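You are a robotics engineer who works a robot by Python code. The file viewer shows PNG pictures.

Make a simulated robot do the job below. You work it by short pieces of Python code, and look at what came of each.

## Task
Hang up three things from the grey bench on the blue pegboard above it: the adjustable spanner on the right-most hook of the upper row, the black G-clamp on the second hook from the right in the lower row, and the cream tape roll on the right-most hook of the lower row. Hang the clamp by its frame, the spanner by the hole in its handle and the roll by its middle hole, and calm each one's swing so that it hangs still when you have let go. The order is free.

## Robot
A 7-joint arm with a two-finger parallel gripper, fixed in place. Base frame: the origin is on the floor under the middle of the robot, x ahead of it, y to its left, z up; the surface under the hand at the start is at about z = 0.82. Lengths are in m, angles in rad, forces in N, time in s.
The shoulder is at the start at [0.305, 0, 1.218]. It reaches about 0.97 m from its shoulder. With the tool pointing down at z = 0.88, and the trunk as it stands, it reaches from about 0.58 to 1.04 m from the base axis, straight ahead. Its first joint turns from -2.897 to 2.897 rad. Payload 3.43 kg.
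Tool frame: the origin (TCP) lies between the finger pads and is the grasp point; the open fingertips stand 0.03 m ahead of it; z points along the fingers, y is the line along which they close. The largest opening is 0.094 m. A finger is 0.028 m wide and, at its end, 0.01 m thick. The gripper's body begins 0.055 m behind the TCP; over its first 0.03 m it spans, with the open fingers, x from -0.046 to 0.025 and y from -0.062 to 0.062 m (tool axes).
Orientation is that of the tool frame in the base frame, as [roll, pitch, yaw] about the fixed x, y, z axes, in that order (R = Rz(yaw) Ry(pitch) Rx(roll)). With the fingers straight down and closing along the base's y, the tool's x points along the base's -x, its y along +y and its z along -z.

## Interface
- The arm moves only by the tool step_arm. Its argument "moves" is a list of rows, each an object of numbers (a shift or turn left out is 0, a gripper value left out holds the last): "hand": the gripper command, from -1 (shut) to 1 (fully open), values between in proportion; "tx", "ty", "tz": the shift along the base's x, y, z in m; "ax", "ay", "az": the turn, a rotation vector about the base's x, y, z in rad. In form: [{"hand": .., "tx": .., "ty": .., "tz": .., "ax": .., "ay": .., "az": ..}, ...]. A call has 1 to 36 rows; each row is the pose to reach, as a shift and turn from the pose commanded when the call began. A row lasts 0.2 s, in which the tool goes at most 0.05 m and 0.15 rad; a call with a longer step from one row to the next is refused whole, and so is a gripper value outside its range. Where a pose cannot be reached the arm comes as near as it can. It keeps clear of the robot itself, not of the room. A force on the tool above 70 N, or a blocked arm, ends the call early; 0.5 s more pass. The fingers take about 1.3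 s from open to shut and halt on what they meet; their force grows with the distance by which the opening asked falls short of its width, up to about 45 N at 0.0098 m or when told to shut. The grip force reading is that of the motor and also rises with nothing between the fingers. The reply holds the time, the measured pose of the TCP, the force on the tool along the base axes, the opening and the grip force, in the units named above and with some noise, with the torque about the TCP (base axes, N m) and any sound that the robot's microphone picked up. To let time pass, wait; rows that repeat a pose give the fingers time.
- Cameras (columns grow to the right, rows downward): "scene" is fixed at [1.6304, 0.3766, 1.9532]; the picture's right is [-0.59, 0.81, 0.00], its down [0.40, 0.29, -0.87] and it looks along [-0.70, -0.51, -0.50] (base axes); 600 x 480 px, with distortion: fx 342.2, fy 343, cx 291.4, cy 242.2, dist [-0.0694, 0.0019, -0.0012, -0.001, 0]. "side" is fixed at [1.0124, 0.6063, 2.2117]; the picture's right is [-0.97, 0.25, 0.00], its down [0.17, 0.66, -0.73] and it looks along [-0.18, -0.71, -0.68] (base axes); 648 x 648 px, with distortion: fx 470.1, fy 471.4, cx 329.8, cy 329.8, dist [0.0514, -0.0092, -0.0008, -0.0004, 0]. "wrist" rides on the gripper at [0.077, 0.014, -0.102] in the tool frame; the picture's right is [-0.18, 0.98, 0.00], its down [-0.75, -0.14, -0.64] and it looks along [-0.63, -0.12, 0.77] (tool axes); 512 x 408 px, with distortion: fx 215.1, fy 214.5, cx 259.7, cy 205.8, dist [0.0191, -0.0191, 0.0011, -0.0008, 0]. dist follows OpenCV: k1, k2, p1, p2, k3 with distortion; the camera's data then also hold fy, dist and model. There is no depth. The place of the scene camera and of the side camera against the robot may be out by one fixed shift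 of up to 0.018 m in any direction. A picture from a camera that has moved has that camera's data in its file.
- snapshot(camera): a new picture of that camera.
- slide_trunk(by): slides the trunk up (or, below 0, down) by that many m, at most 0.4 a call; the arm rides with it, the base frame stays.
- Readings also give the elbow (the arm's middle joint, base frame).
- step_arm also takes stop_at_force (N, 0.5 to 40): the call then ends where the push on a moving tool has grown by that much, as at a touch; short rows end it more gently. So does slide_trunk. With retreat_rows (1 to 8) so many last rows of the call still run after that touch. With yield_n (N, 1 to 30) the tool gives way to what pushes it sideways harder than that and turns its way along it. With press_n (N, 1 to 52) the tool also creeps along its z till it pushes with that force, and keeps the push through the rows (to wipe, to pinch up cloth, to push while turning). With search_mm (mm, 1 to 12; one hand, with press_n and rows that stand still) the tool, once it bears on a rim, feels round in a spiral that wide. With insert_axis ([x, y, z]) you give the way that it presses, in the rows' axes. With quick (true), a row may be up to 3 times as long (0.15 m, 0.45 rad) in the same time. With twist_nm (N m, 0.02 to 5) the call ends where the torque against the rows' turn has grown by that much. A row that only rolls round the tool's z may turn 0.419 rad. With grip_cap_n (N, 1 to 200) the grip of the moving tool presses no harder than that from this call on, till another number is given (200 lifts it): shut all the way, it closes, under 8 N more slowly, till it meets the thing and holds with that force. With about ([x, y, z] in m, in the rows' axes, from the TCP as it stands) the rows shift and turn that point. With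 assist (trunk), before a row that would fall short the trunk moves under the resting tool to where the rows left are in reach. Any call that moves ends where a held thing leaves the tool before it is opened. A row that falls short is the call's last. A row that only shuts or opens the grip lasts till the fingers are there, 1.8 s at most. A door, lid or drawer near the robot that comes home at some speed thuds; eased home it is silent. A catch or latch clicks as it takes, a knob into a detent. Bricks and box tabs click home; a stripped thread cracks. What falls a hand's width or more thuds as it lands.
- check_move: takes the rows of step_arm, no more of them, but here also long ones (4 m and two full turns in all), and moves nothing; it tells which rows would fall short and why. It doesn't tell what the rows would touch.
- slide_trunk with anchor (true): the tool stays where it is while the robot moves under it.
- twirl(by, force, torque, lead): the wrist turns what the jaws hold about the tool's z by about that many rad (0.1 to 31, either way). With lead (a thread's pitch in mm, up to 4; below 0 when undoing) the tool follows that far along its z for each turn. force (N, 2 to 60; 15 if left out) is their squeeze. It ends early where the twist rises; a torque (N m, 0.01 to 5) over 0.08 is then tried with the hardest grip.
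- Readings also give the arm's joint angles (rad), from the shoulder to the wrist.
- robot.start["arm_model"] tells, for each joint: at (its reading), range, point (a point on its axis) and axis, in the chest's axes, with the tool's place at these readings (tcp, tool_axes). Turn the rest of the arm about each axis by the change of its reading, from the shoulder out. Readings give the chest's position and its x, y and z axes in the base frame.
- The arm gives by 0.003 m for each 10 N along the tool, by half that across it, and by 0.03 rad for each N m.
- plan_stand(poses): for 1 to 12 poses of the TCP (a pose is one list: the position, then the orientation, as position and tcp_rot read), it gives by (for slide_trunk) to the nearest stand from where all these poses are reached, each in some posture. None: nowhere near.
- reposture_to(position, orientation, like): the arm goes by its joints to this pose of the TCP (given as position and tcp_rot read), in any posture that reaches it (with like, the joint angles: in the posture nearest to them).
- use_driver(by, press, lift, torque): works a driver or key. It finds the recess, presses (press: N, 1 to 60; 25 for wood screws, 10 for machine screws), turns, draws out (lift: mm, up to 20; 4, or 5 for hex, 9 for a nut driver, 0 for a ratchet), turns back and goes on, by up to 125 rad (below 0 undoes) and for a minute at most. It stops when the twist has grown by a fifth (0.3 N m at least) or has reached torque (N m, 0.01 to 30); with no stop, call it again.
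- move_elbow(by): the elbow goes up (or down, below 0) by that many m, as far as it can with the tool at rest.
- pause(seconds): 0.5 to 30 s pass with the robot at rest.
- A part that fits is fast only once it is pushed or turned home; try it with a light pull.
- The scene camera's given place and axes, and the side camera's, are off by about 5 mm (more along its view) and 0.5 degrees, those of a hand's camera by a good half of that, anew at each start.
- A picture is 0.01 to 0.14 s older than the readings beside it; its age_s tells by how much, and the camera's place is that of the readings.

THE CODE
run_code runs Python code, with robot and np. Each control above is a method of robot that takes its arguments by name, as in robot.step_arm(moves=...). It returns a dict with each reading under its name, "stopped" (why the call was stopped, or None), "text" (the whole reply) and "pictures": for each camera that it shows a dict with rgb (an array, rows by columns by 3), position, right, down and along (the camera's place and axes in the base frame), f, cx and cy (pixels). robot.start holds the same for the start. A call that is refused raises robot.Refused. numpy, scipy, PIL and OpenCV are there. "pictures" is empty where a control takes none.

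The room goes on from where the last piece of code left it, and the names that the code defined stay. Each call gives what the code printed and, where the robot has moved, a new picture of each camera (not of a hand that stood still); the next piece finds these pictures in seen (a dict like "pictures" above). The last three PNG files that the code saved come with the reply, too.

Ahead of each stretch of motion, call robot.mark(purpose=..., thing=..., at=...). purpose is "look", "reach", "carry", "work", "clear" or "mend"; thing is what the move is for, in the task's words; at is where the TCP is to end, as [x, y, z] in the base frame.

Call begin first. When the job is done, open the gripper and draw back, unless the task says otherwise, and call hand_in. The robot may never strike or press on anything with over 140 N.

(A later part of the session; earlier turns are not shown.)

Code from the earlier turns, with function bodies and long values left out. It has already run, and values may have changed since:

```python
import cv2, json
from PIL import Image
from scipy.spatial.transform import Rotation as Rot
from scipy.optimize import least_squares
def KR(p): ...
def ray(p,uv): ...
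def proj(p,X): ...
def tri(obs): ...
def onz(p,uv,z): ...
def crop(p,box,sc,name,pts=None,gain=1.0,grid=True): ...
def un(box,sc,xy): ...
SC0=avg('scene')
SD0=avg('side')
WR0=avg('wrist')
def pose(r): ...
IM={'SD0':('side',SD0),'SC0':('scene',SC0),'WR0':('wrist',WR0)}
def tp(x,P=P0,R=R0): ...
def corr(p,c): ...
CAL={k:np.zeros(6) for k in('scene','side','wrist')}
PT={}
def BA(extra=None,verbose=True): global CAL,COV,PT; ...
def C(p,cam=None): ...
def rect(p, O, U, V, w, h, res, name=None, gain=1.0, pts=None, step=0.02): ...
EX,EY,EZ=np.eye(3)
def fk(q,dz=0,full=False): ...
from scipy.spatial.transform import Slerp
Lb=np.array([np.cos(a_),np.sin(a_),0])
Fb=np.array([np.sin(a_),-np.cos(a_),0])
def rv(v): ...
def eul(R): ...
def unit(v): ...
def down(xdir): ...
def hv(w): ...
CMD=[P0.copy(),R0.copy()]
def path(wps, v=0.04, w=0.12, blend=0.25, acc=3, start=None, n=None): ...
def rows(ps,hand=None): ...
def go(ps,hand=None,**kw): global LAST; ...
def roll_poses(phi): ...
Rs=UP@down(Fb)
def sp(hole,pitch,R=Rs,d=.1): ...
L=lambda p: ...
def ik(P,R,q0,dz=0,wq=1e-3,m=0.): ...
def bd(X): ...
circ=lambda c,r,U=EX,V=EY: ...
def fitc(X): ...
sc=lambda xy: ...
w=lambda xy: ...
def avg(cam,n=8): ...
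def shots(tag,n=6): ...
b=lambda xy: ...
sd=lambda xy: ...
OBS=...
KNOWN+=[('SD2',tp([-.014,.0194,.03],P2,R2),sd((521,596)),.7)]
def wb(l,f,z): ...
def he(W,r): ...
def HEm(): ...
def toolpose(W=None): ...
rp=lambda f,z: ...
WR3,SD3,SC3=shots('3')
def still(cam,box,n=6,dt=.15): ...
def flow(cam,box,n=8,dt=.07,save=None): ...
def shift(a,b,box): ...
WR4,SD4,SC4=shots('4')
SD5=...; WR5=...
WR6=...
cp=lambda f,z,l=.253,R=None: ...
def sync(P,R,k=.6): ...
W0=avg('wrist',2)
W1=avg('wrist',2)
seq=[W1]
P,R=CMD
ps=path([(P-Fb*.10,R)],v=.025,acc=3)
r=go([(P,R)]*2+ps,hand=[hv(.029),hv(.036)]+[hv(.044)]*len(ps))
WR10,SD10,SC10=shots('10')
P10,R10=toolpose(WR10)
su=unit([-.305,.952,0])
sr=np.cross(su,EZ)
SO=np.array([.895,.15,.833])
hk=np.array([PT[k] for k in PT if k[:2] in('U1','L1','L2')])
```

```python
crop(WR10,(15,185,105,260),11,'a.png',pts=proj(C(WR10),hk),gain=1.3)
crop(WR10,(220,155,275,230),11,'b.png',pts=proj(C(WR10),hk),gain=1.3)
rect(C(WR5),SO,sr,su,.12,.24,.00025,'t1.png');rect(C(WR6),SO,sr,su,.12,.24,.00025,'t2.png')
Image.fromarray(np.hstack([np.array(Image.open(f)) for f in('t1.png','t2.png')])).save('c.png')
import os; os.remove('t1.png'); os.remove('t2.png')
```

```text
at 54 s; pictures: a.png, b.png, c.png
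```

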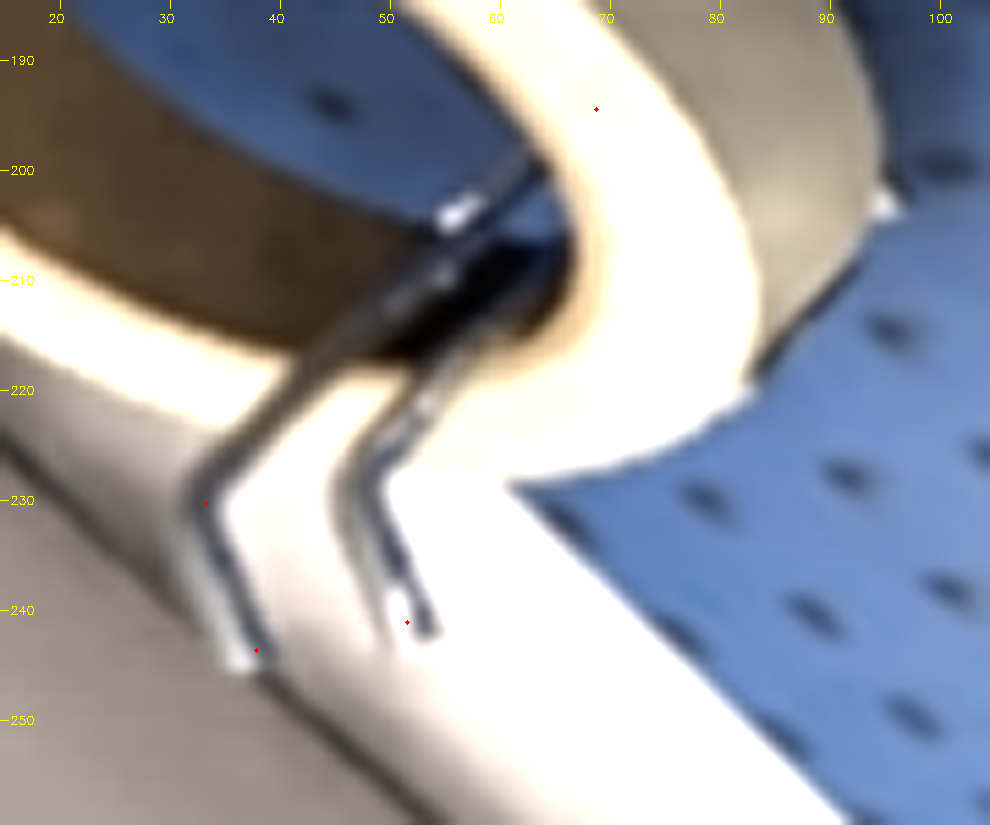

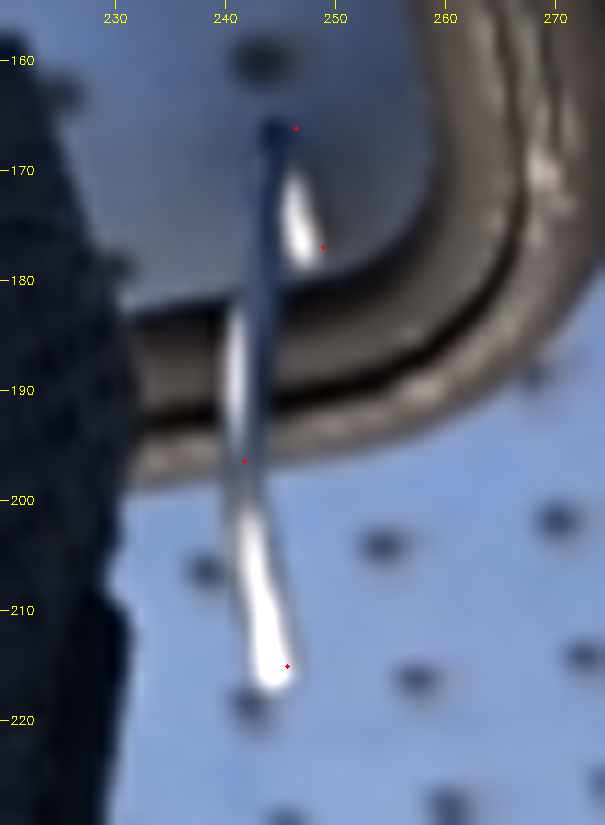

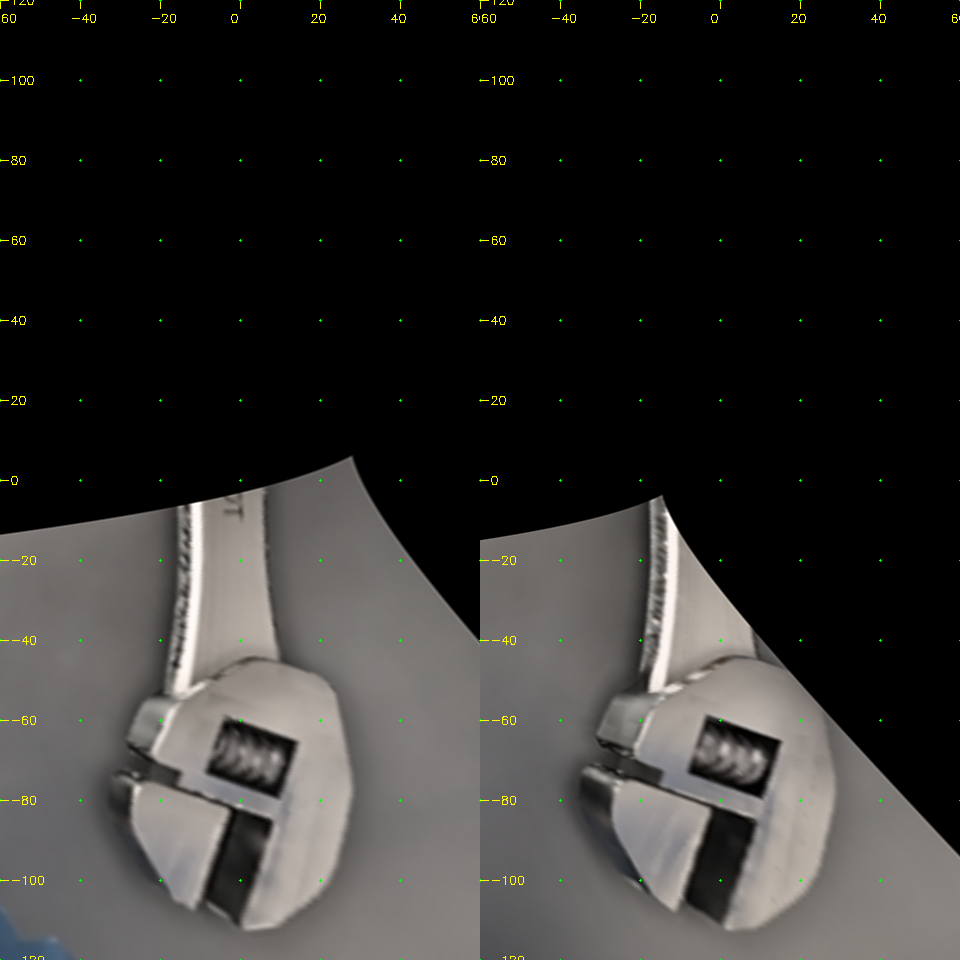

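```python
def add(im,box,sc,d,sg=.5):
    for k,xy in d.items(): OBS.append((im,k,un(box,sc,xy),sg))
OBS=[o for o in OBS if not(o[0] in('SD0','SC0') and o[1][:2]=='L1' and o[1]!='L1tip_far')]
add('WR4',(15,185),10,dict(U1base=(920,247),U1bend=(632,603),U1tip=(535,694)))
add('WR3',(0,245),10,dict(U1base=(652,185),U1bend=(188,793),U1tip=(78,905)))
add('WR4',(145,110),11,dict(L1base_far=(523,197),L1base_near=(671,352),L1bend_far=(297,535),L1tip_far=(155,660),L1bend_near=(503,709),L1tip_near=(362,832)))
add('WR3',(85,150),8,dict(L1base_far=(652,175),L1base_near=(819,313),L1bend_far=(305,699),L1tip_far=(122,875)))
add('WR10',(15,185),11,dict(L1bend_far=(193,500),L1tip_far=(248,653),L1bend_near=(355,480),L1tip_near=(412,628)))
add('WR10',(220,155),11,dict(L2base=(273,135),L2bend=(243,505),L2tip=(270,668)))
add('WR2',(160,125),14,dict(L1bend_near=(690,412)),.8)
BA(verbose=False)
GR=np.array([-.001,.005,1.822,0.,.0254])
def gridX(ij,g):
    ij=np.atleast_2d(ij); Ld=rv(EZ*g[3])@Lb
    return wb(g[0],g[1],g[2])+np.outer(ij[:,0],Ld)*g[4]+np.outer(ij[:,1],EZ)*g[4]
def findholes(im,imax=22):
    p=C(IM[im][1]); out=[]
    for i in range(-2,imax):
        for j in range(-14,4):
            X=gridX([i,j],GR)[0]; K,R=KR(p); xc=R@(X-p['position'])
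            if xc[2]<.05 or np.hypot(*xc[:2])/xc[2]>1.45: continue
            uv=proj(p,X); h,w_=p['rgb'].shape[:2]
            if not(8<uv[0]<w_-8 and 8<uv[1]<h-8): continue
            q=rect(p,X,-Lb,EZ,.022,.022,.001)
            ring=np.r_[q[0],q[-1],q[:,0],q[:,-1]]
            if not((ring[:,2]>1.35*ring[:,0]).all() and ring[:,2].min()>70 and ring[:,2].std()<.05*ring[:,2].mean()): continue
            d=np.median(ring[:,2])-q[:,:,2]
            if d.max()<.33*np.median(ring[:,2]) or d.min()<-.12*np.median(ring[:,2]): continue
            m=np.clip(d-.5*d.max(),0,None); yy,xx=np.indices(m.shape); cx=(m*xx).sum()/m.sum(); cy=(m*yy).sum()/m.sum()
            if (m*((xx-cx)**2+(yy-cy)**2)).sum()/m.sum()>7: continue
            out.append((im,(i,j),proj(p,X-Lb*(cx-m.shape[1]/2)*.001+EZ*(m.shape[0]/2-cy)*.001)))
    return out
HO=[]
for im in('WR2','WR3','WR4','WR7','WR8','WR10','SD2'):
    h=findholes(im); HO+=h; print(im,len(h))
def BA2():
    global CAL,PT,GR
    names=[n for n in sorted({o[1] for o in OBS}) if sum(o[1]==n for o in OBS)>1]; idx={n:i for i,n in enumerate(names)}
    X0=[PT[n] if n in PT else tri([(C(IM[o[0]][1]),o[2]) for o in OBS if o[1]==n])[0] for n in names]
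    G={}
    for im in IM:
        oo=[o for o in OBS if o[0]==im and o[1] in idx]; kk=[o for o in KNOWN if o[0]==im]; hh=[o for o in HO if o[0]==im]
        if oo or kk or hh: G[im]=([idx[o[1]] for o in oo],np.array([k[1] for k in kk]).reshape(-1,3),np.array([h[1] for h in hh]).reshape(-1,2),np.array([o[2] for o in oo+kk+hh]),np.array([o[3] for o in oo+kk]+[.6]*len(hh)),[o[1] for o in oo]+['K']*len(kk))
    def f(x,show=False):
        cal={'scene':x[:6],'side':x[6:12],'wrist':x[12:18]}; g=x[18:23]; X=x[23:].reshape(-1,3); r=[]
        for im,(ii,KX,ij,uv,sg,nn) in G.items():
            e=proj(corr(IM[im][1],cal[IM[im][0]]),np.r_[X[ii],KX,gridX(ij,g)])-uv
            if show: print(im,'rms',np.sqrt((e**2).mean()).round(2),'mean',e.mean(0).round(2),[(n,ee.round(1)) for n,ee,s_ in zip(nn,e,sg) if np.abs(ee).max()>1.8*s_])
            r.append((e/sg[:,None]).ravel())
        for k in('scene','side'): r.append(cal[k]/np.array([.011,.011,.012,.007,.007,.007]))
        r.append(cal['wrist']/np.array([.0025,.0025,.004,.004,.004,.004])); r.append([(g[4]-.0254)/.0001])
        return np.concatenate(r)
    s=least_squares(f,np.r_[CAL['scene'],CAL['side'],CAL['wrist'],GR,np.ravel(X0)],loss='soft_l1',f_scale=2,x_scale=1e-3)
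    x=s.x; CAL={'scene':x[:6],'side':x[6:12],'wrist':x[12:18]}; GR=x[18:23]; PT={n:x[23:].reshape(-1,3)[i] for n,i in idx.items()}
    sd=np.sqrt(np.diag(np.linalg.inv(s.jac.T@s.jac))); f(x,True)
    for i,k in enumerate(CAL): print(k,CAL[k],sd[6*i:6*i+6])
    print('grid',GR*[1,1,1,1,1000],sd[18:23])
BA2()
for k in PT:
    if k[:2] in('U1','L1','L2'): print(k,bd(PT[k]))
print(PT['hole'],PT['worm'])
```

```text
SD0 rms 0.18 []
SC0 rms 0.29 [('L2bend', array([ 0.3, -0.8]))]
WR0 rms 0.54 [('K', array([-1.8,  0.3]))]
WR1 rms 0.13 []
SC1 rms 0.3 []
WR2 rms 1.19 [('U1tip', array([-1.8,  0.6])), ('U1bend', array([-1.9,  0.4]))]
SD2 rms 0.21 []
WR3 rms 0.31 []
WR4 rms 0.74 [('U1base', array([ 0.9, -0.9])), ('L1bend_far', array([ 1.4, -1.9]))]
WR10 rms 0.29 []
scene [ 0.0058  0.0034 -0.011  -0.0087  0.0047  0.0032] [0.003  0.0028 0.0021 0.0025 0.0027 0.002 ]
side [-0.0016  0.0014 -0.0096 -0.0059 -0.0039  0.0024] [0.0035 0.0033 0.002  0.0025 0.0029 0.002 ]
wrist [-0.0012  0.0006  0.0043 -0.0062  0.0046 -0.0019] [0.0005 0.0005 0.0008 0.0022 0.0021 0.0016]
WR2 46
WR3 26
WR4 52
WR7 88
WR8 54
WR10 78
SD2 188
SD0 rms 0.17 mean [-0.03  0.05] []
SC0 rms 0.32 mean [-0.03  0.03] [('L2bend', array([ 0.4, -0.7]))]
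WR0 rms 0.68 mean [-0.29  0.28] [('K', array([-1.9,  0.5]))]
WR1 rms 0.2 mean [-0.27  0.06] []
SC1 rms 0.45 mean [-0.19  0.51] []
WR2 rms 0.79 mean [-0.5   0.56] [('U1tip', array([-1.7,  0.4]))]
SD2 rms 0.22 mean [ 0.   -0.01] []
WR3 rms 0.83 mean [-0.31  0.16] []
WR4 rms 0.77 mean [ 0.48 -0.68] [('U1base', array([ 1.1, -1. ])), ('L1bend_far', array([ 1.7, -2.2])), ('L1bend_near', array([ 0.6, -0.9]))]
WR7 rms 0.74 mean [ 0.55 -0.01] []
WR8 rms 0.67 mean [-0.29  0.15] []
WR10 rms 0.63 mean [-0.11 -0.09] [('L1bend_far', array([0.4, 1.2])), ('L1tip_far', array([-0.1,  1. ])), ('L1bend_near', array([0.1, 1.4]))]
scene [ 0.0055  0.0064 -0.0081 -0.0059  0.0054  0.0039] [0.0027 0.0024 0.0014 0.002  0.0024 0.0014]
side [ 0.0005  0.0072 -0.0083 -0.0014 -0.0045  0.0036] [0.0014 0.001  0.0008 0.0008 0.0011 0.0008]
wrist [-0.0009  0.0005  0.0034 -0.0055  0.0011  0.002 ] [0.0002 0.0004 0.0004 0.0006 0.0006 0.0004]
grid [-0.0016  0.0031  1.8217 -0.0017 25.4375] [0.0002 0.0005 0.0001 0.0006 0.    ]
L1base_far [-0.0107  0.0038  1.6052]
L1base_near [0.0117 0.003  1.6042]
L1bend_far [-0.012  -0.0718  1.6046]
L1bend_near [ 0.0102 -0.0729  1.6047]
L1tip_far [-0.0121 -0.0801  1.6204]
L1tip_near [ 0.0099 -0.0796  1.6202]
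L2base [ 0.2523 -0.0034  1.5994]
L2bend [ 0.2529 -0.0726  1.6034]
L2tip [ 0.2519 -0.0791  1.6201]
L2top [0.2522 0.0003 1.6189]
U1base [-0.001  -0.0027  1.8022]
U1bend [-0.0008 -0.0718  1.8064]
U1tip [-0.0011 -0.0795  1.8234]
U1top [-0.0001 -0.0006  1.823 ]
[0.8681 0.2343 0.8335] [0.9181 0.0891 0.8385]
at 54 s; pictures: none, as the robot has not moved
```

```python
sync(P10,R10)
al=np.radians(20)
def lean(al): return rv(EY*al)   # tool axes in spanner axes (x to the hole, z into the bench)
def sgrasp(hole,su,d,al,clear=.001):
    S=down(su); R=S@lean(al)
    corner=np.r_[hole[:2]-su[:2]*(d+.008),.82+clear]
    return corner-R@np.array([-.014,0,.03]),R
hole=np.array([.8665,.2315,.827])
sg=sgrasp(hole,su,.085,al); print(sg)
ho_t=sg[1].T@(hole-sg[0]); print('hole in tool',ho_t)
def camat(P,R):
    t,Rc_=HEm(); q=dict(WR10); q['position']=P+R@t; q['right'],q['down'],q['along']=(R@Rc_).T; return C(q)
print('hole px',proj(camat(*sg),hole),proj(camat(*sg),hole+su*.006))
for h in(.04,.07,.1): print(h,proj(camat(sg[0]+[0,0,h],sg[1]),[hole+su*.012,hole-su*.198]))
def spose(H,beta,roll=0.,S_t=None,h=None):
    S=rv(Lb*beta)@rv(Fb*roll)@Rs; R=S@(lean(al) if S_t is None else S_t.T)
    return H-R@(ho_t if h is None else h),R
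tipd=unit(PT['U1tip']-PT['U1bend'])
lift=(sg[0]+[0,0,.15],sg[1])
def carry_wps(end):
    return [lift,(wb(.33,-.36,1.25),rv(-Lb*.5)@rv(EZ*1.1)@sg[1]),(wb(.16,-.28,1.55),rv(-Lb*.8)@rv(EZ*2.4)@sg[1]),end]
for b in(40,45,50,55,60):
    be=np.radians(b)
    pp=[lift,sg]+carry_wps(spose(PT['U1tip']+tipd*.012-Fb*.03,be))+[spose(PT['U1tip']+tipd*.012,be),spose(PT['U1bend'],np.radians(33)),spose(PT['U1bend']+Fb*.012,.1,.22),spose(PT['U1bend']+Fb*.012,0,0)]
    print(b,robot.check_move(moves=rows(pp))['text'])
```

```text
(array([0.894 , 0.1457, 0.854 ]), array([[-0.2867,  0.9523, -0.1044],
       [ 0.8949,  0.3051,  0.3257],
       [ 0.342 ,  0.    , -0.9397]]))
hole in tool [0.0754 0.     0.0562]
hole px [235.3555  28.7677] [233.0439  15.8713]
0.04 [[241.157   32.0382]
 [282.3058 273.3291]]
0.07 [[246.2182  46.3353]
 [281.3643 256.7952]]
0.1 [[249.9301  56.8587]
 [280.6131 243.598 ]]
40 every row is in reach
45 every row is in reach
50 every row is in reach
55 every row is in reach
60 would fall short: row 6, 7 (row 6: the arm would meet the robot's body; short by 0.017 m and 0.07 rad; another posture of the arm reaches the last pose; with assist the robot looks for a place from which the rows are in reach)
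at 54 s; pictures: scene, wrist, side
```

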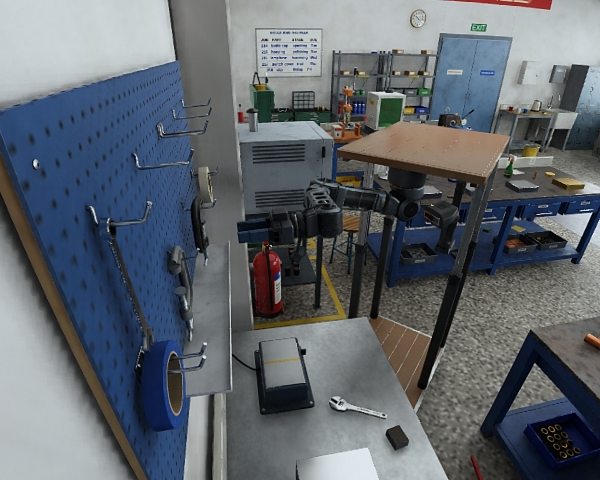

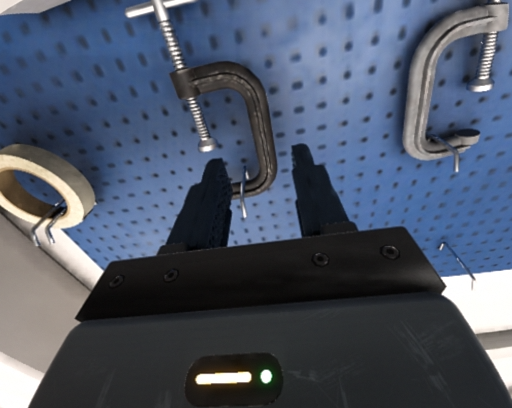

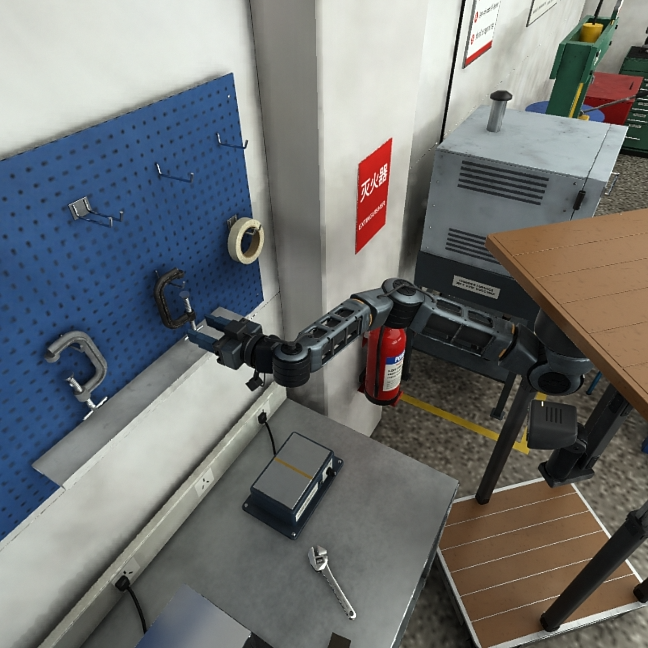

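```python
print('box corner',onz(C(WR0),(421,92),.825),tri([(C(WR0),(467,128)),(C(SC0),(368,447.5))]))
robot.mark(purpose='reach',thing='adjustable spanner',at=[float(x) for x in sg[0]])
P,R=CMD
Rm_=Slerp([0,1],Rot.from_matrix([R,sg[1]]))(.35).as_matrix()
ps=path([(wb(.31,-.29,1.38),Rm_),(sg[0]+[0,0,.15],sg[1]),(sg[0]+[0,0,.04],sg[1])],acc=3)
ck=robot.check_move(moves=rows(ps))['text'];print(len(ps),ck)
if ck.startswith('every row'):
    r=go(ps,hand=hv(.044))
    WR11,SD11,SC11=shots('11'); he(WR11,r); P11,R11=toolpose(WR11)
    print('clamp shift',shift(SD10,SD11,(148,262,188,318)),'roll',shift(SD5,SD11,(222,212,268,268)))
    rect(C(WR11),SO-[0,0,.003],sr,su,.12,.24,.0002,'c.png')
    crop(WR11,(205,15,280,90),12,'a.png')
```

```text
box corner [1.0851 0.2681 0.825 ] (array([1.1098, 0.264 , 1.0136]), [array([ 0.62, -0.33]), array([-0.38,  0.11])])
23 every row is in reach
time_s: 59.9
position: [0.8933, 0.1461, 0.8951]
tcp_rot: [-3.138, -0.348, 1.879]
wrist_force: [0.6, 0.2, -0.8]
ft_torque: [-0.01, -0.02, 0.03]
gripper_width: 0.0442
gripper_force: 0.1
joint angles: [0.469, 0.944, -1.381, 1.169, 1.257, -1.368, 1.881]
elbow: [0.6181, -0.1143, 1.1456]
joints allow a turn about the tool's z of: [1.222, -4.887]
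trunk travel left (down, up): [-0.489, 0.001]
chest position: [0.3068, 0.0007, 1.3727]
chest axes: [[1.0, 0.0, -0.0017], [0.0, 1.0, -0.0001], [0.0017, 0.0001, 1.0]]
stopped None err [-0.0007  0.0004  0.0011] [-0.002   0.0029 -0.0006]
cam pos sd [0. 0. 0.]
clamp shift (array([-0.24, -0.  ], dtype=float32), 0.9355) roll (array([ 0.01, -0.01], dtype=float32), 1.0)
at 60 s; pictures: scene, wrist, side, c.png, a.png
```

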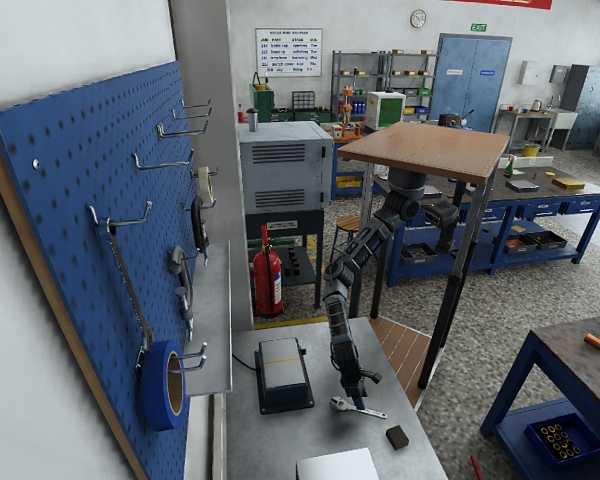

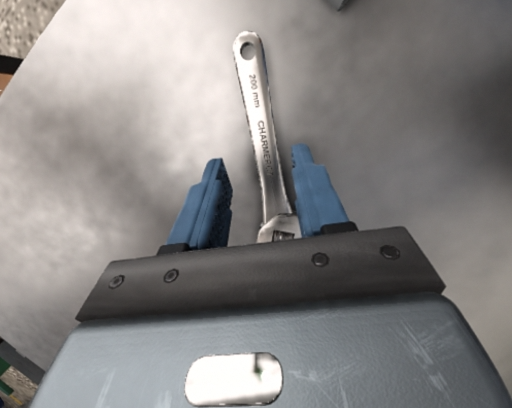

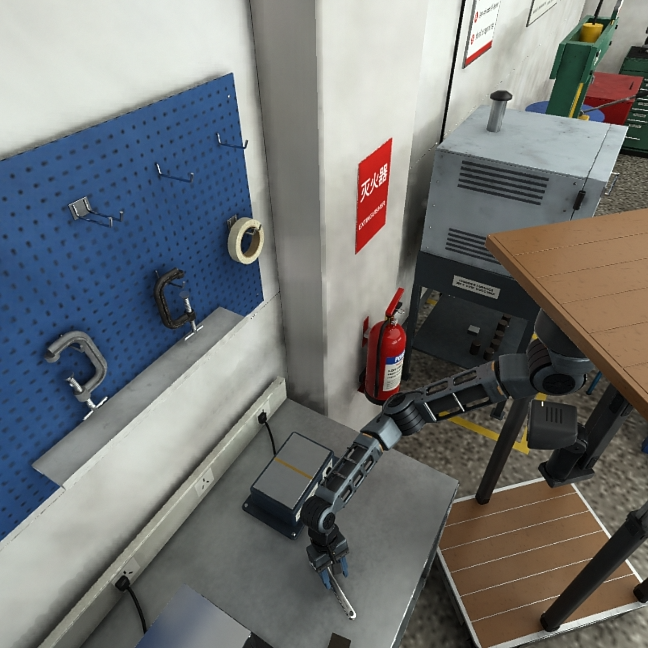

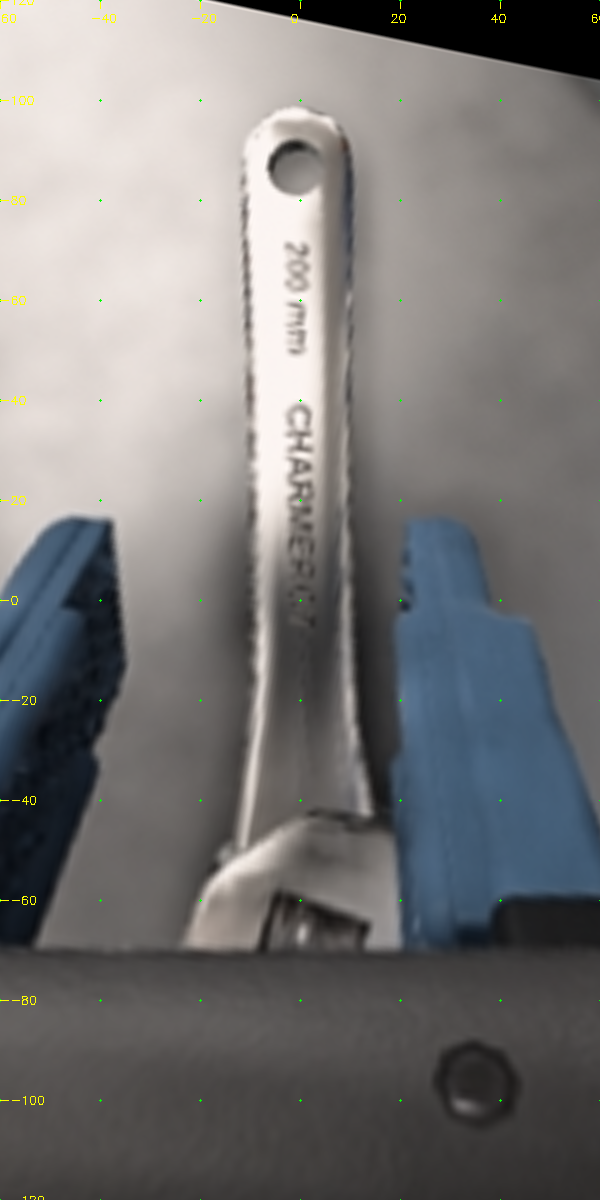

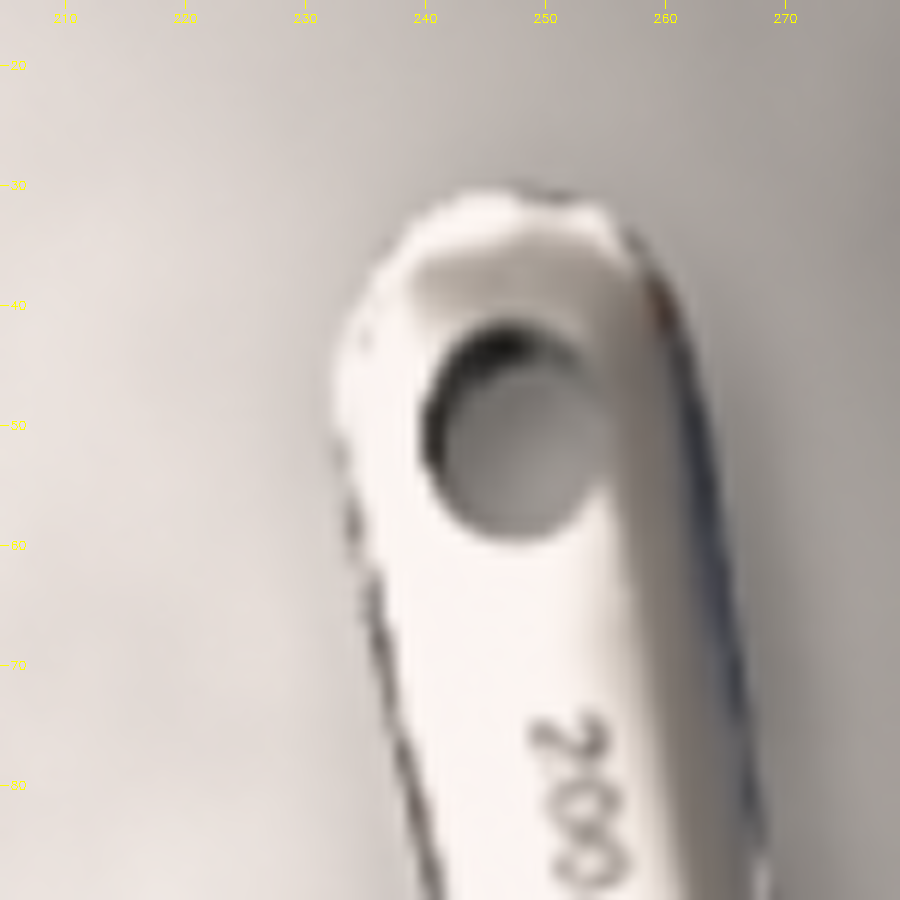

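```python
sync(P11,R11)
hole=SO+sr*-.0008+su*.0865; hole[2]=.827
su2=unit(su-sr*.010)
sg=sgrasp(hole,su2,.087,al,clear=.0005); print(sg[0])
ps=[(sg[0]+[0,0,h],sg[1]) for h in(.035,.027,.019,.012,.007,.004,.002,.001,0)]
r=go(ps,stop_at_force=4)
WR12=avg('wrist',4); he(WR12,r); P12,R12=toolpose(WR12)
rect(C(WR12),SO-[0,0,.003],sr,su,.12,.24,.0002,'c.png')
crop(avg('scene',6),(322,375,392,425),14,'a.png',gain=1.2)
```

```text
[0.8968 0.1447 0.8535]
time_s: 62.5
position: [0.8967, 0.1429, 0.8535]
tcp_rot: [3.137, -0.351, 1.889]
wrist_force: [-0.4, 0.3, -0.6]
ft_torque: [-0.03, -0.01, 0.04]
gripper_width: 0.0443
gripper_force: 0.2
joint angles: [0.426, 0.908, -1.367, 1.049, 1.244, -1.306, 1.789]
elbow: [0.6118, -0.098, 1.1336]
joints allow a turn about the tool's z of: [1.222, -4.712]
trunk travel left (down, up): [-0.489, 0.001]
chest position: [0.3068, 0.0006, 1.3728]
chest axes: [[1.0, 0.0, -0.0017], [0.0, 1.0, -0.0001], [0.0017, 0.0001, 1.0]]
stopped None err [-0.0001 -0.0018  0.    ] [ 0.0032 -0.0035 -0.0034]
cam pos sd [0. 0. 0.]
at 62 s; pictures: scene, wrist, side, c.png, a.png
```

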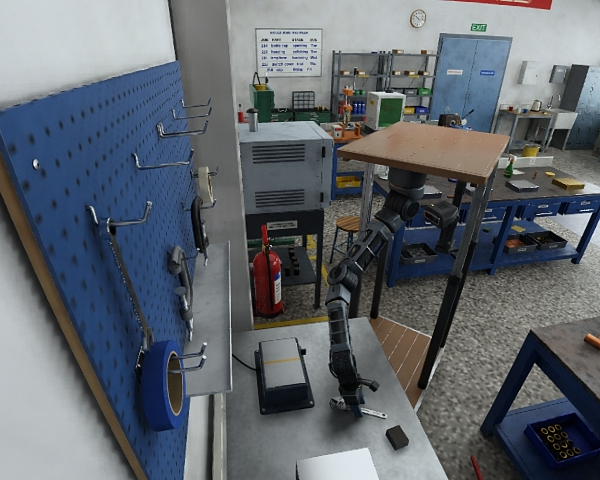

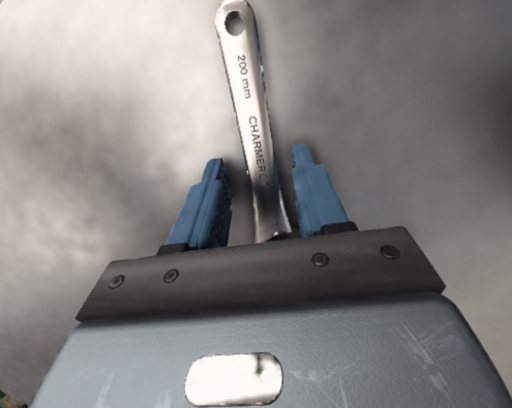

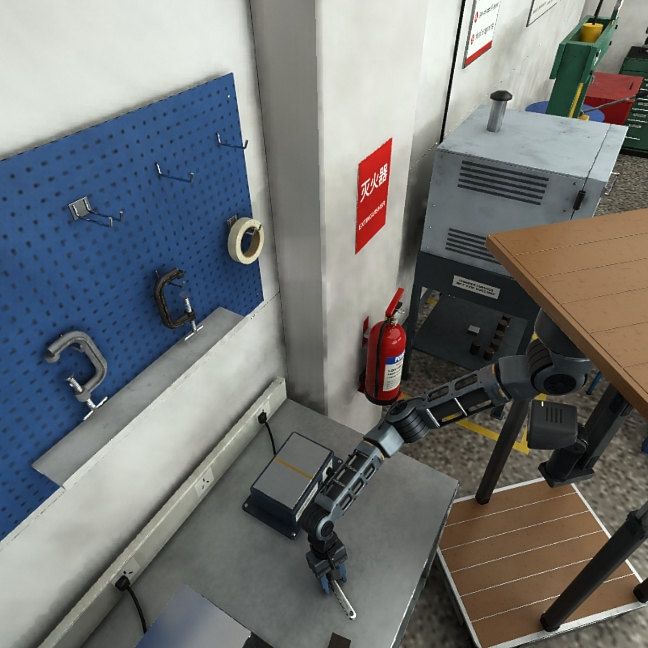

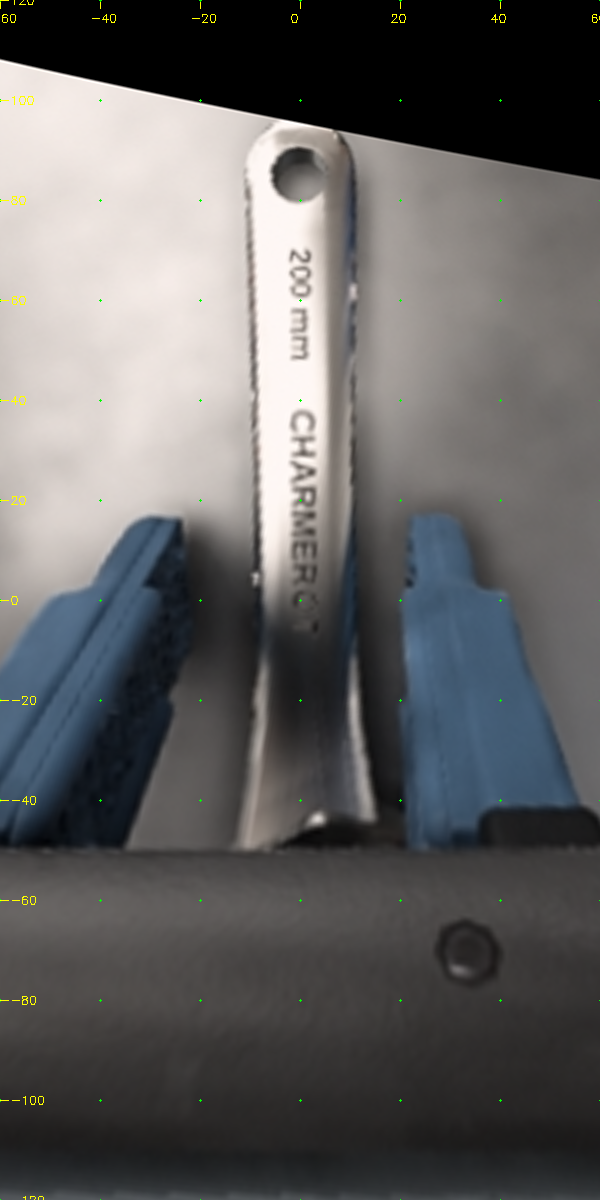

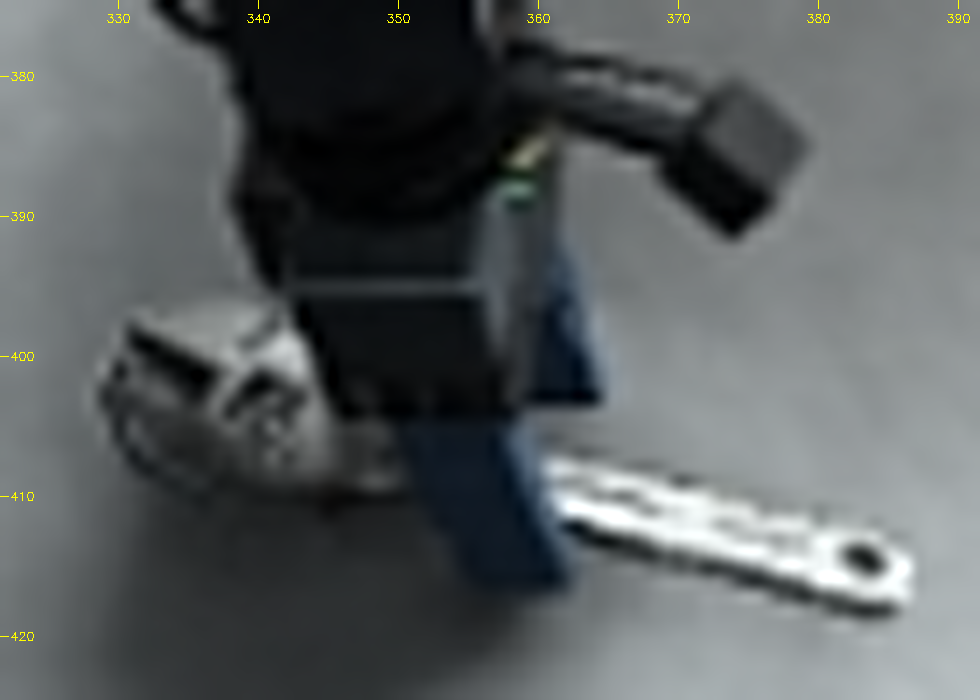

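```python
g_=(sg[0]-[0,0,.001],sg[1])
r=go([g_,g_],hand=[None,-1])
WR13=avg('wrist',4); he(WR13,r); P13,R13=toolpose(WR13)
rect(C(WR13),SO-[0,0,.003],sr,su,.12,.24,.0002,'c.png')
crop(WR13,(200,0,270,70),12,'a.png')
```

```text
time_s: 63.8
position: [0.8983, 0.145, 0.8531]
tcp_rot: [-3.14, -0.348, 1.886]
wrist_force: [0.9, -0.5, 2.5]
ft_torque: [-0.01, 0.01, -0.03]
gripper_width: 0.0203
gripper_force: 45.2
joint angles: [0.419, 0.909, -1.365, 1.04, 1.246, -1.307, 1.789]
elbow: [0.6146, -0.0977, 1.1346]
joints allow a turn about the tool's z of: [1.222, -4.712]
trunk travel left (down, up): [-0.489, 0.001]
chest position: [0.3067, 0.0006, 1.3728]
chest axes: [[1.0, 0.0, -0.0016], [0.0, 1.0, -0.0001], [0.0016, 0.0001, 1.0]]
stopped None err [0.0015 0.0003 0.0006] [-0.0015  0.0011 -0.0043]
cam pos sd [0. 0. 0.]
at 64 s; pictures: scene, wrist, side, c.png, a.png
```

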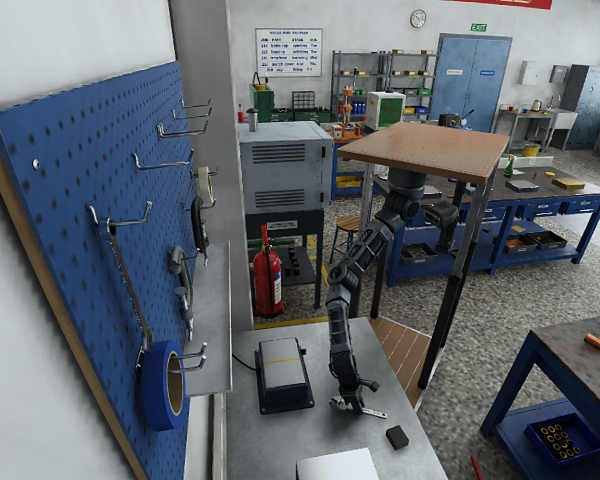

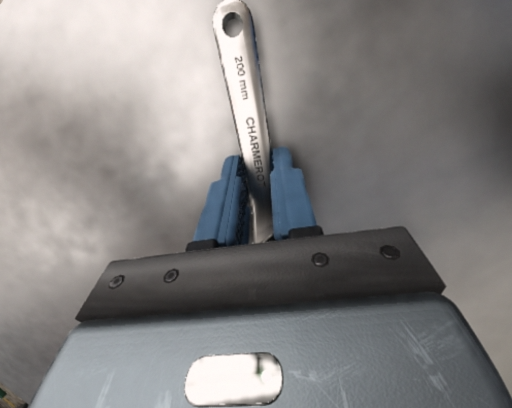

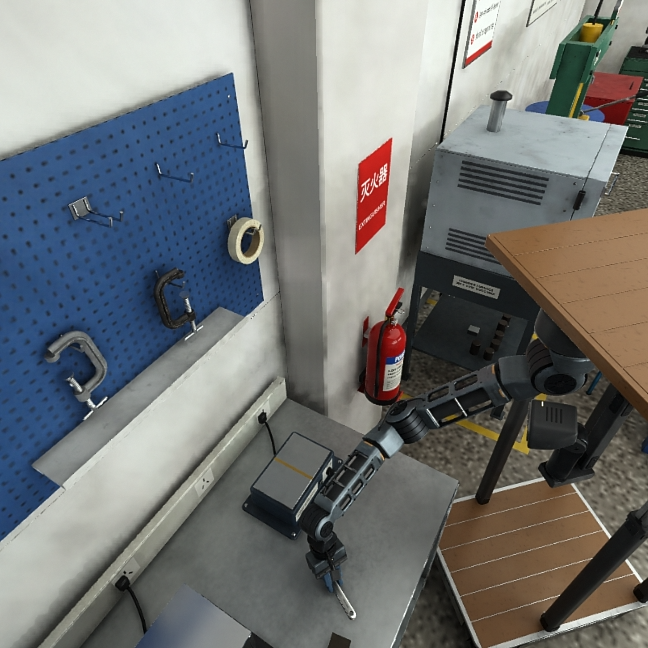

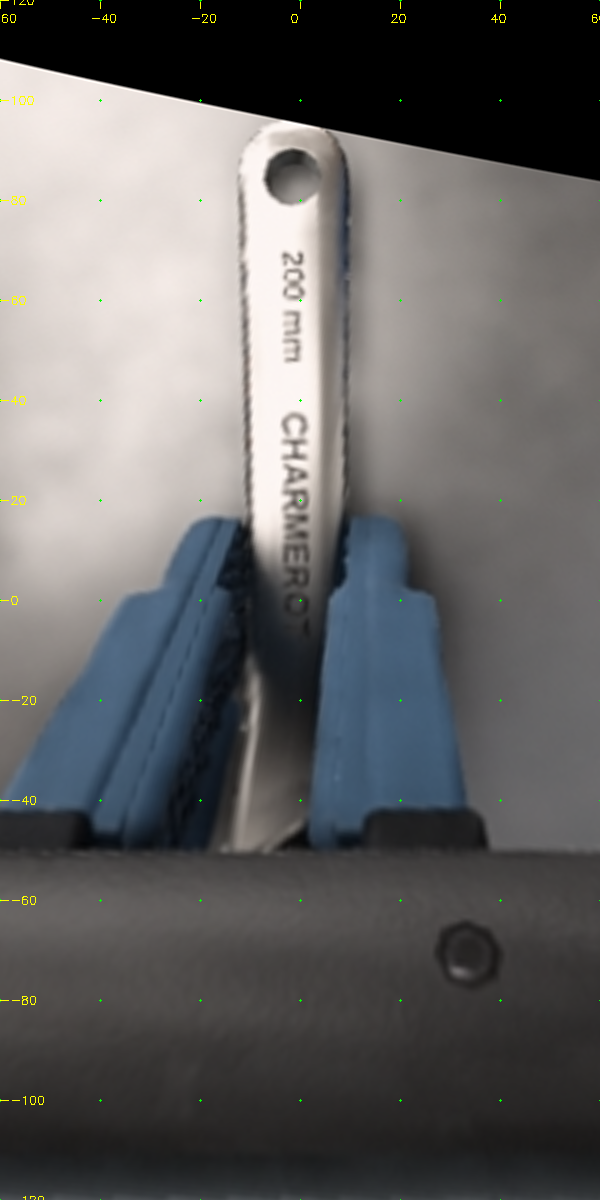

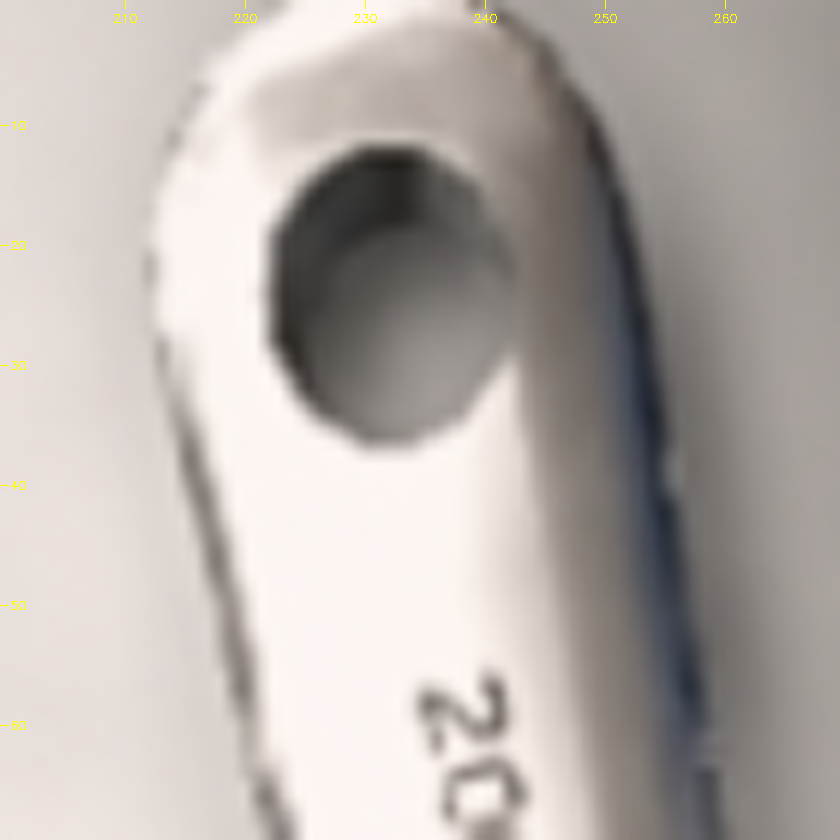

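```python
def camtool():
    return camat(np.zeros(3),np.eye(3))
CT=camtool()
htop=onz(C(WR13),(232.3,24.3),.8300)
ho_t=R13.T@(htop-[0,0,.0035]-P13); print('hole mid in tool',ho_t,proj(CT,ho_t))
ray_t=unit(ho_t-CT['position']); print(ray_t)
be=np.radians(52)
Rth=spose(np.zeros(3),be)[1]
preth=spose(PT['U1tip']-Rth@ray_t*.028,be)
sync(P13,R13,.5)
robot.mark(purpose='carry',thing='adjustable spanner',at=[float(x) for x in spose(PT['U1bend']+Fb*.012,0)[0]])
lift=(sg[0]+[-.005,-.01,.16],rv(EZ*.3)@sg[1])
ps=path([(sg[0]+[0,0,.05],sg[1]),lift],v=.03,w=.1,acc=2.5)
r=go(ps)
WR14,SD14,SC14=shots('14'); he(WR14,r); P14,R14=toolpose(WR14)
crop(WR14,(200,0,270,70),12,'a.png')
print('clamp shift',shift(SD11,SD14,(148,262,205,342)))
```

```text
hole mid in tool [ 0.0764 -0.001   0.0564] [233.4334  27.0189]
[ 0.009  -0.091   0.9958]
time_s: 65.8
position: [0.8917, 0.1344, 1.0118]
tcp_rot: [3.141, -0.351, 2.187]
wrist_force: [0.1, 0.2, -2.9]
ft_torque: [0.02, 0.06, -0.03]
gripper_width: 0.0204
gripper_force: 44.5
joint angles: [0.492, 1.096, -1.335, 1.306, 1.398, -1.602, 1.707]
elbow: [0.6434, -0.1386, 1.1965]
joints allow a turn about the tool's z of: [1.222, -4.712]
trunk travel left (down, up): [-0.489, 0.001]
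chest position: [0.3069, 0.0007, 1.3721]
chest axes: [[1.0, 0.0, -0.0018], [0.0, 1.0, -0.0001], [0.0018, 0.0001, 1.0]]
stopped None err [-0.0001 -0.0003 -0.0017] [ 0.0019  0.0007 -0.004 ]
cam pos sd [0. 0. 0.]
clamp shift (array([ 0., -0.], dtype=float32), 1.0)
at 66 s; pictures: scene, wrist, side, a.png
```

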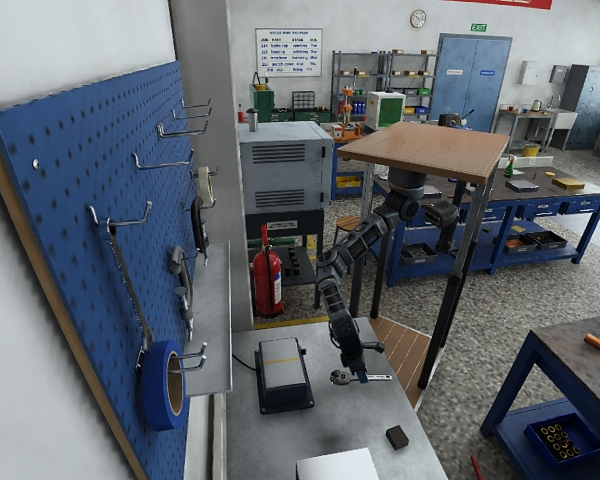

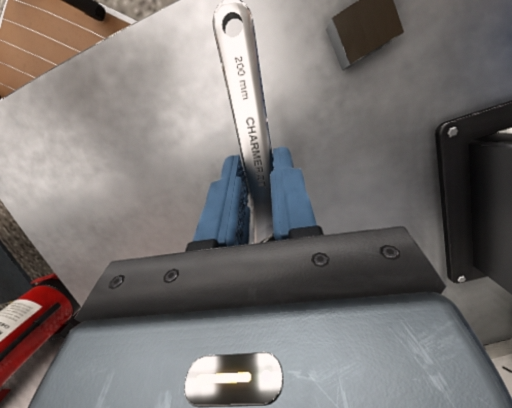

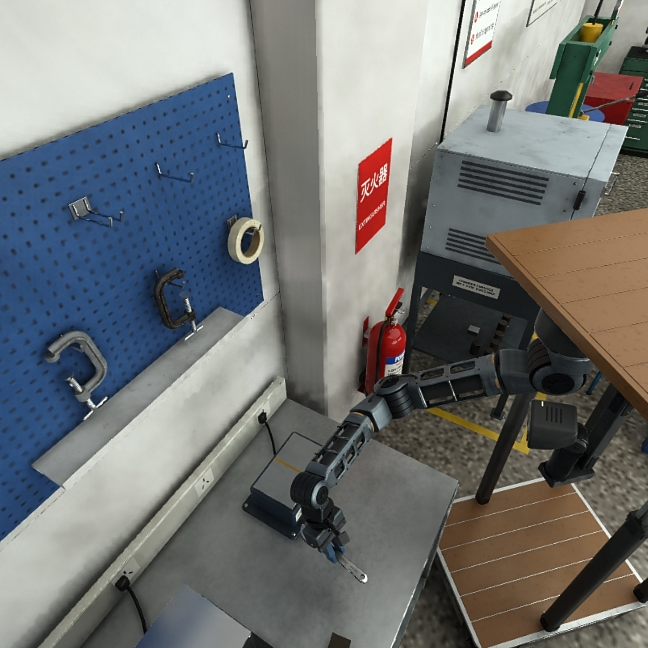

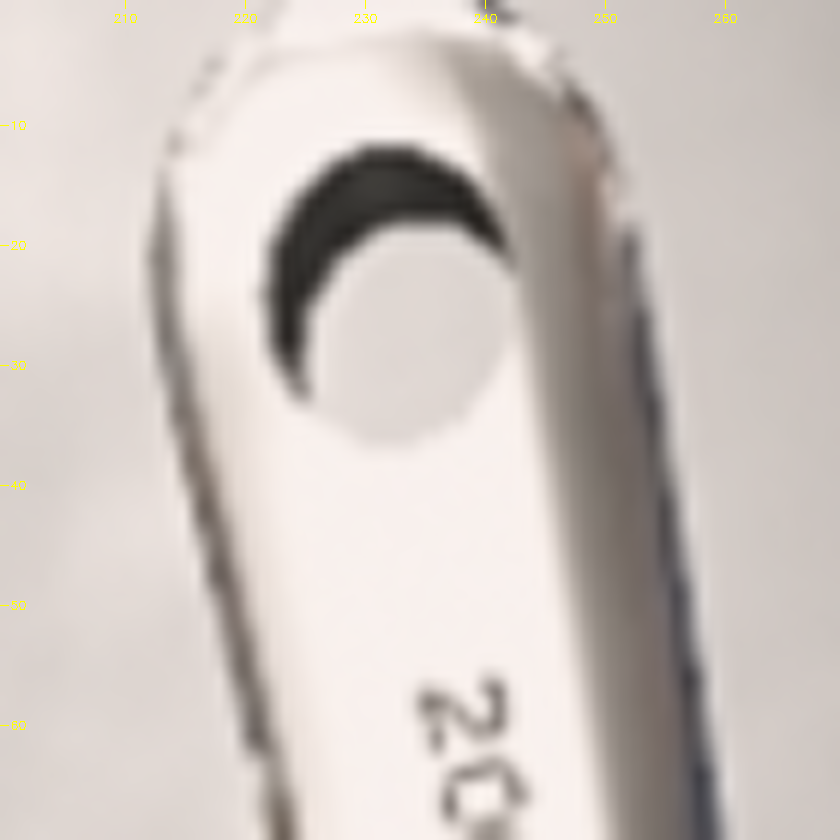

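```python
u_t=np.array([np.cos(al),0,np.sin(al)]); n_t=np.array([np.sin(al),0,-np.cos(al)])
# total turn = roll about the spanner's normal, while that normal tips toward the robot
S0=CMD[1]@lean(al).T
yaw0=np.arctan2(S0[1,0],S0[0,0]); yaw1=np.arctan2(Fb[1],Fb[0])+2*np.pi
def ori(s): return rv(-Lb*(np.pi/2-be)*min(1,1.6*s)-Lb*.35*np.sin(np.pi*s))@rv(EZ*(yaw1-yaw0)*s)@CMD[1]
far=(preth[0]-Fb*.05,preth[1])
b0=bd(CMD[0]); b1=bd(far[0]); print(b0,b1)
wps=[]
for s in np.linspace(0,1,7)[1:]:
    b=b0+(b1-b0)*s; b[1]=b0[1]+(b1[1]-b0[1])*s
    wps.append((wb(*b),ori(s)))
ps=path(wps+[preth],v=.036,w=.135,acc=3,blend=.4)
print(len(ps),robot.check_move(moves=rows(ps))['text'])
q=np.array(LAST['joint angles'])
for P,R in ps[::3]+ps[-1:]:
    q,e=ik(P,R,q,.156); print(q.round(2),round(e,4),bd(P+R@(ho_t+u_t*.012)).round(3),bd(P+R@(ho_t-u_t*.2)).round(3))
```

```text
[ 0.3454 -0.4874  1.0135] [-0.0046 -0.2415  1.803 ]
31 would fall short: row 16, 17, 18, 19, 20, 21, 22, 23, 24, 25, 26, 27, 28, 29, 30, 31 (row 16: the arm would meet the robot's body; short by 0.021 m and 0.07 rad; another posture of the arm reaches the last pose; with assist the robot looks for a place from which the rows are in reach)
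[ 0.49  1.1  -1.34  1.3   1.4  -1.61  1.7 ] 0.0 [ 0.36  -0.588  0.988] [ 0.326 -0.379  0.99 ]
[ 0.52  1.24 -1.38  1.43  1.39 -1.75  1.55] 0.0 [ 0.301 -0.562  1.037] [ 0.326 -0.355  1.075]
[ 0.57  1.42 -1.42  1.58  1.37 -1.9   1.33] 0.0 [ 0.231 -0.515  1.105] [ 0.326 -0.34   1.177]
[ 0.61  1.63 -1.48  1.68  1.37 -2.01  1.05] 0.0 [ 0.165 -0.458  1.188] [ 0.319 -0.336  1.268]
[ 0.67  1.9  -1.57  1.76  1.4  -2.01  0.71] 0.0 [ 0.106 -0.397  1.292] [ 0.302 -0.337  1.345]
[ 0.77  2.1  -1.58  1.83  1.31 -2.    0.28] 0.0 [ 0.059 -0.338  1.411] [ 0.271 -0.336  1.411]
[ 0.93  2.16 -1.43  1.85  1.14 -2.01 -0.29] 0.0027 [ 0.025 -0.284  1.539] [ 0.221 -0.331  1.473]
[ 1.07  2.16 -1.21  1.76  1.04 -1.95 -0.96] 0.0 [ 0.006 -0.232  1.656] [ 0.156 -0.327  1.54 ]
[ 1.13  2.16 -1.01  1.55  1.04 -1.86 -1.65] 0.0 [-0.001 -0.184  1.757] [ 0.08  -0.323  1.619]
[ 1.01  2.16 -0.8   1.15  0.94 -1.86 -2.38] 0.0 [-0.003 -0.14   1.838] [ 0.004 -0.306  1.706]
[ 0.91  2.16 -0.79  0.92  0.83 -1.78 -2.56] 0.0 [-0.004 -0.094  1.845] [-0.004 -0.261  1.715]
[ 0.91  2.16 -0.79  0.92  0.83 -1.78 -2.56] 0.0 [-0.004 -0.094  1.845] [-0.004 -0.261  1.715]
at 66 s; pictures: scene, wrist, side
```

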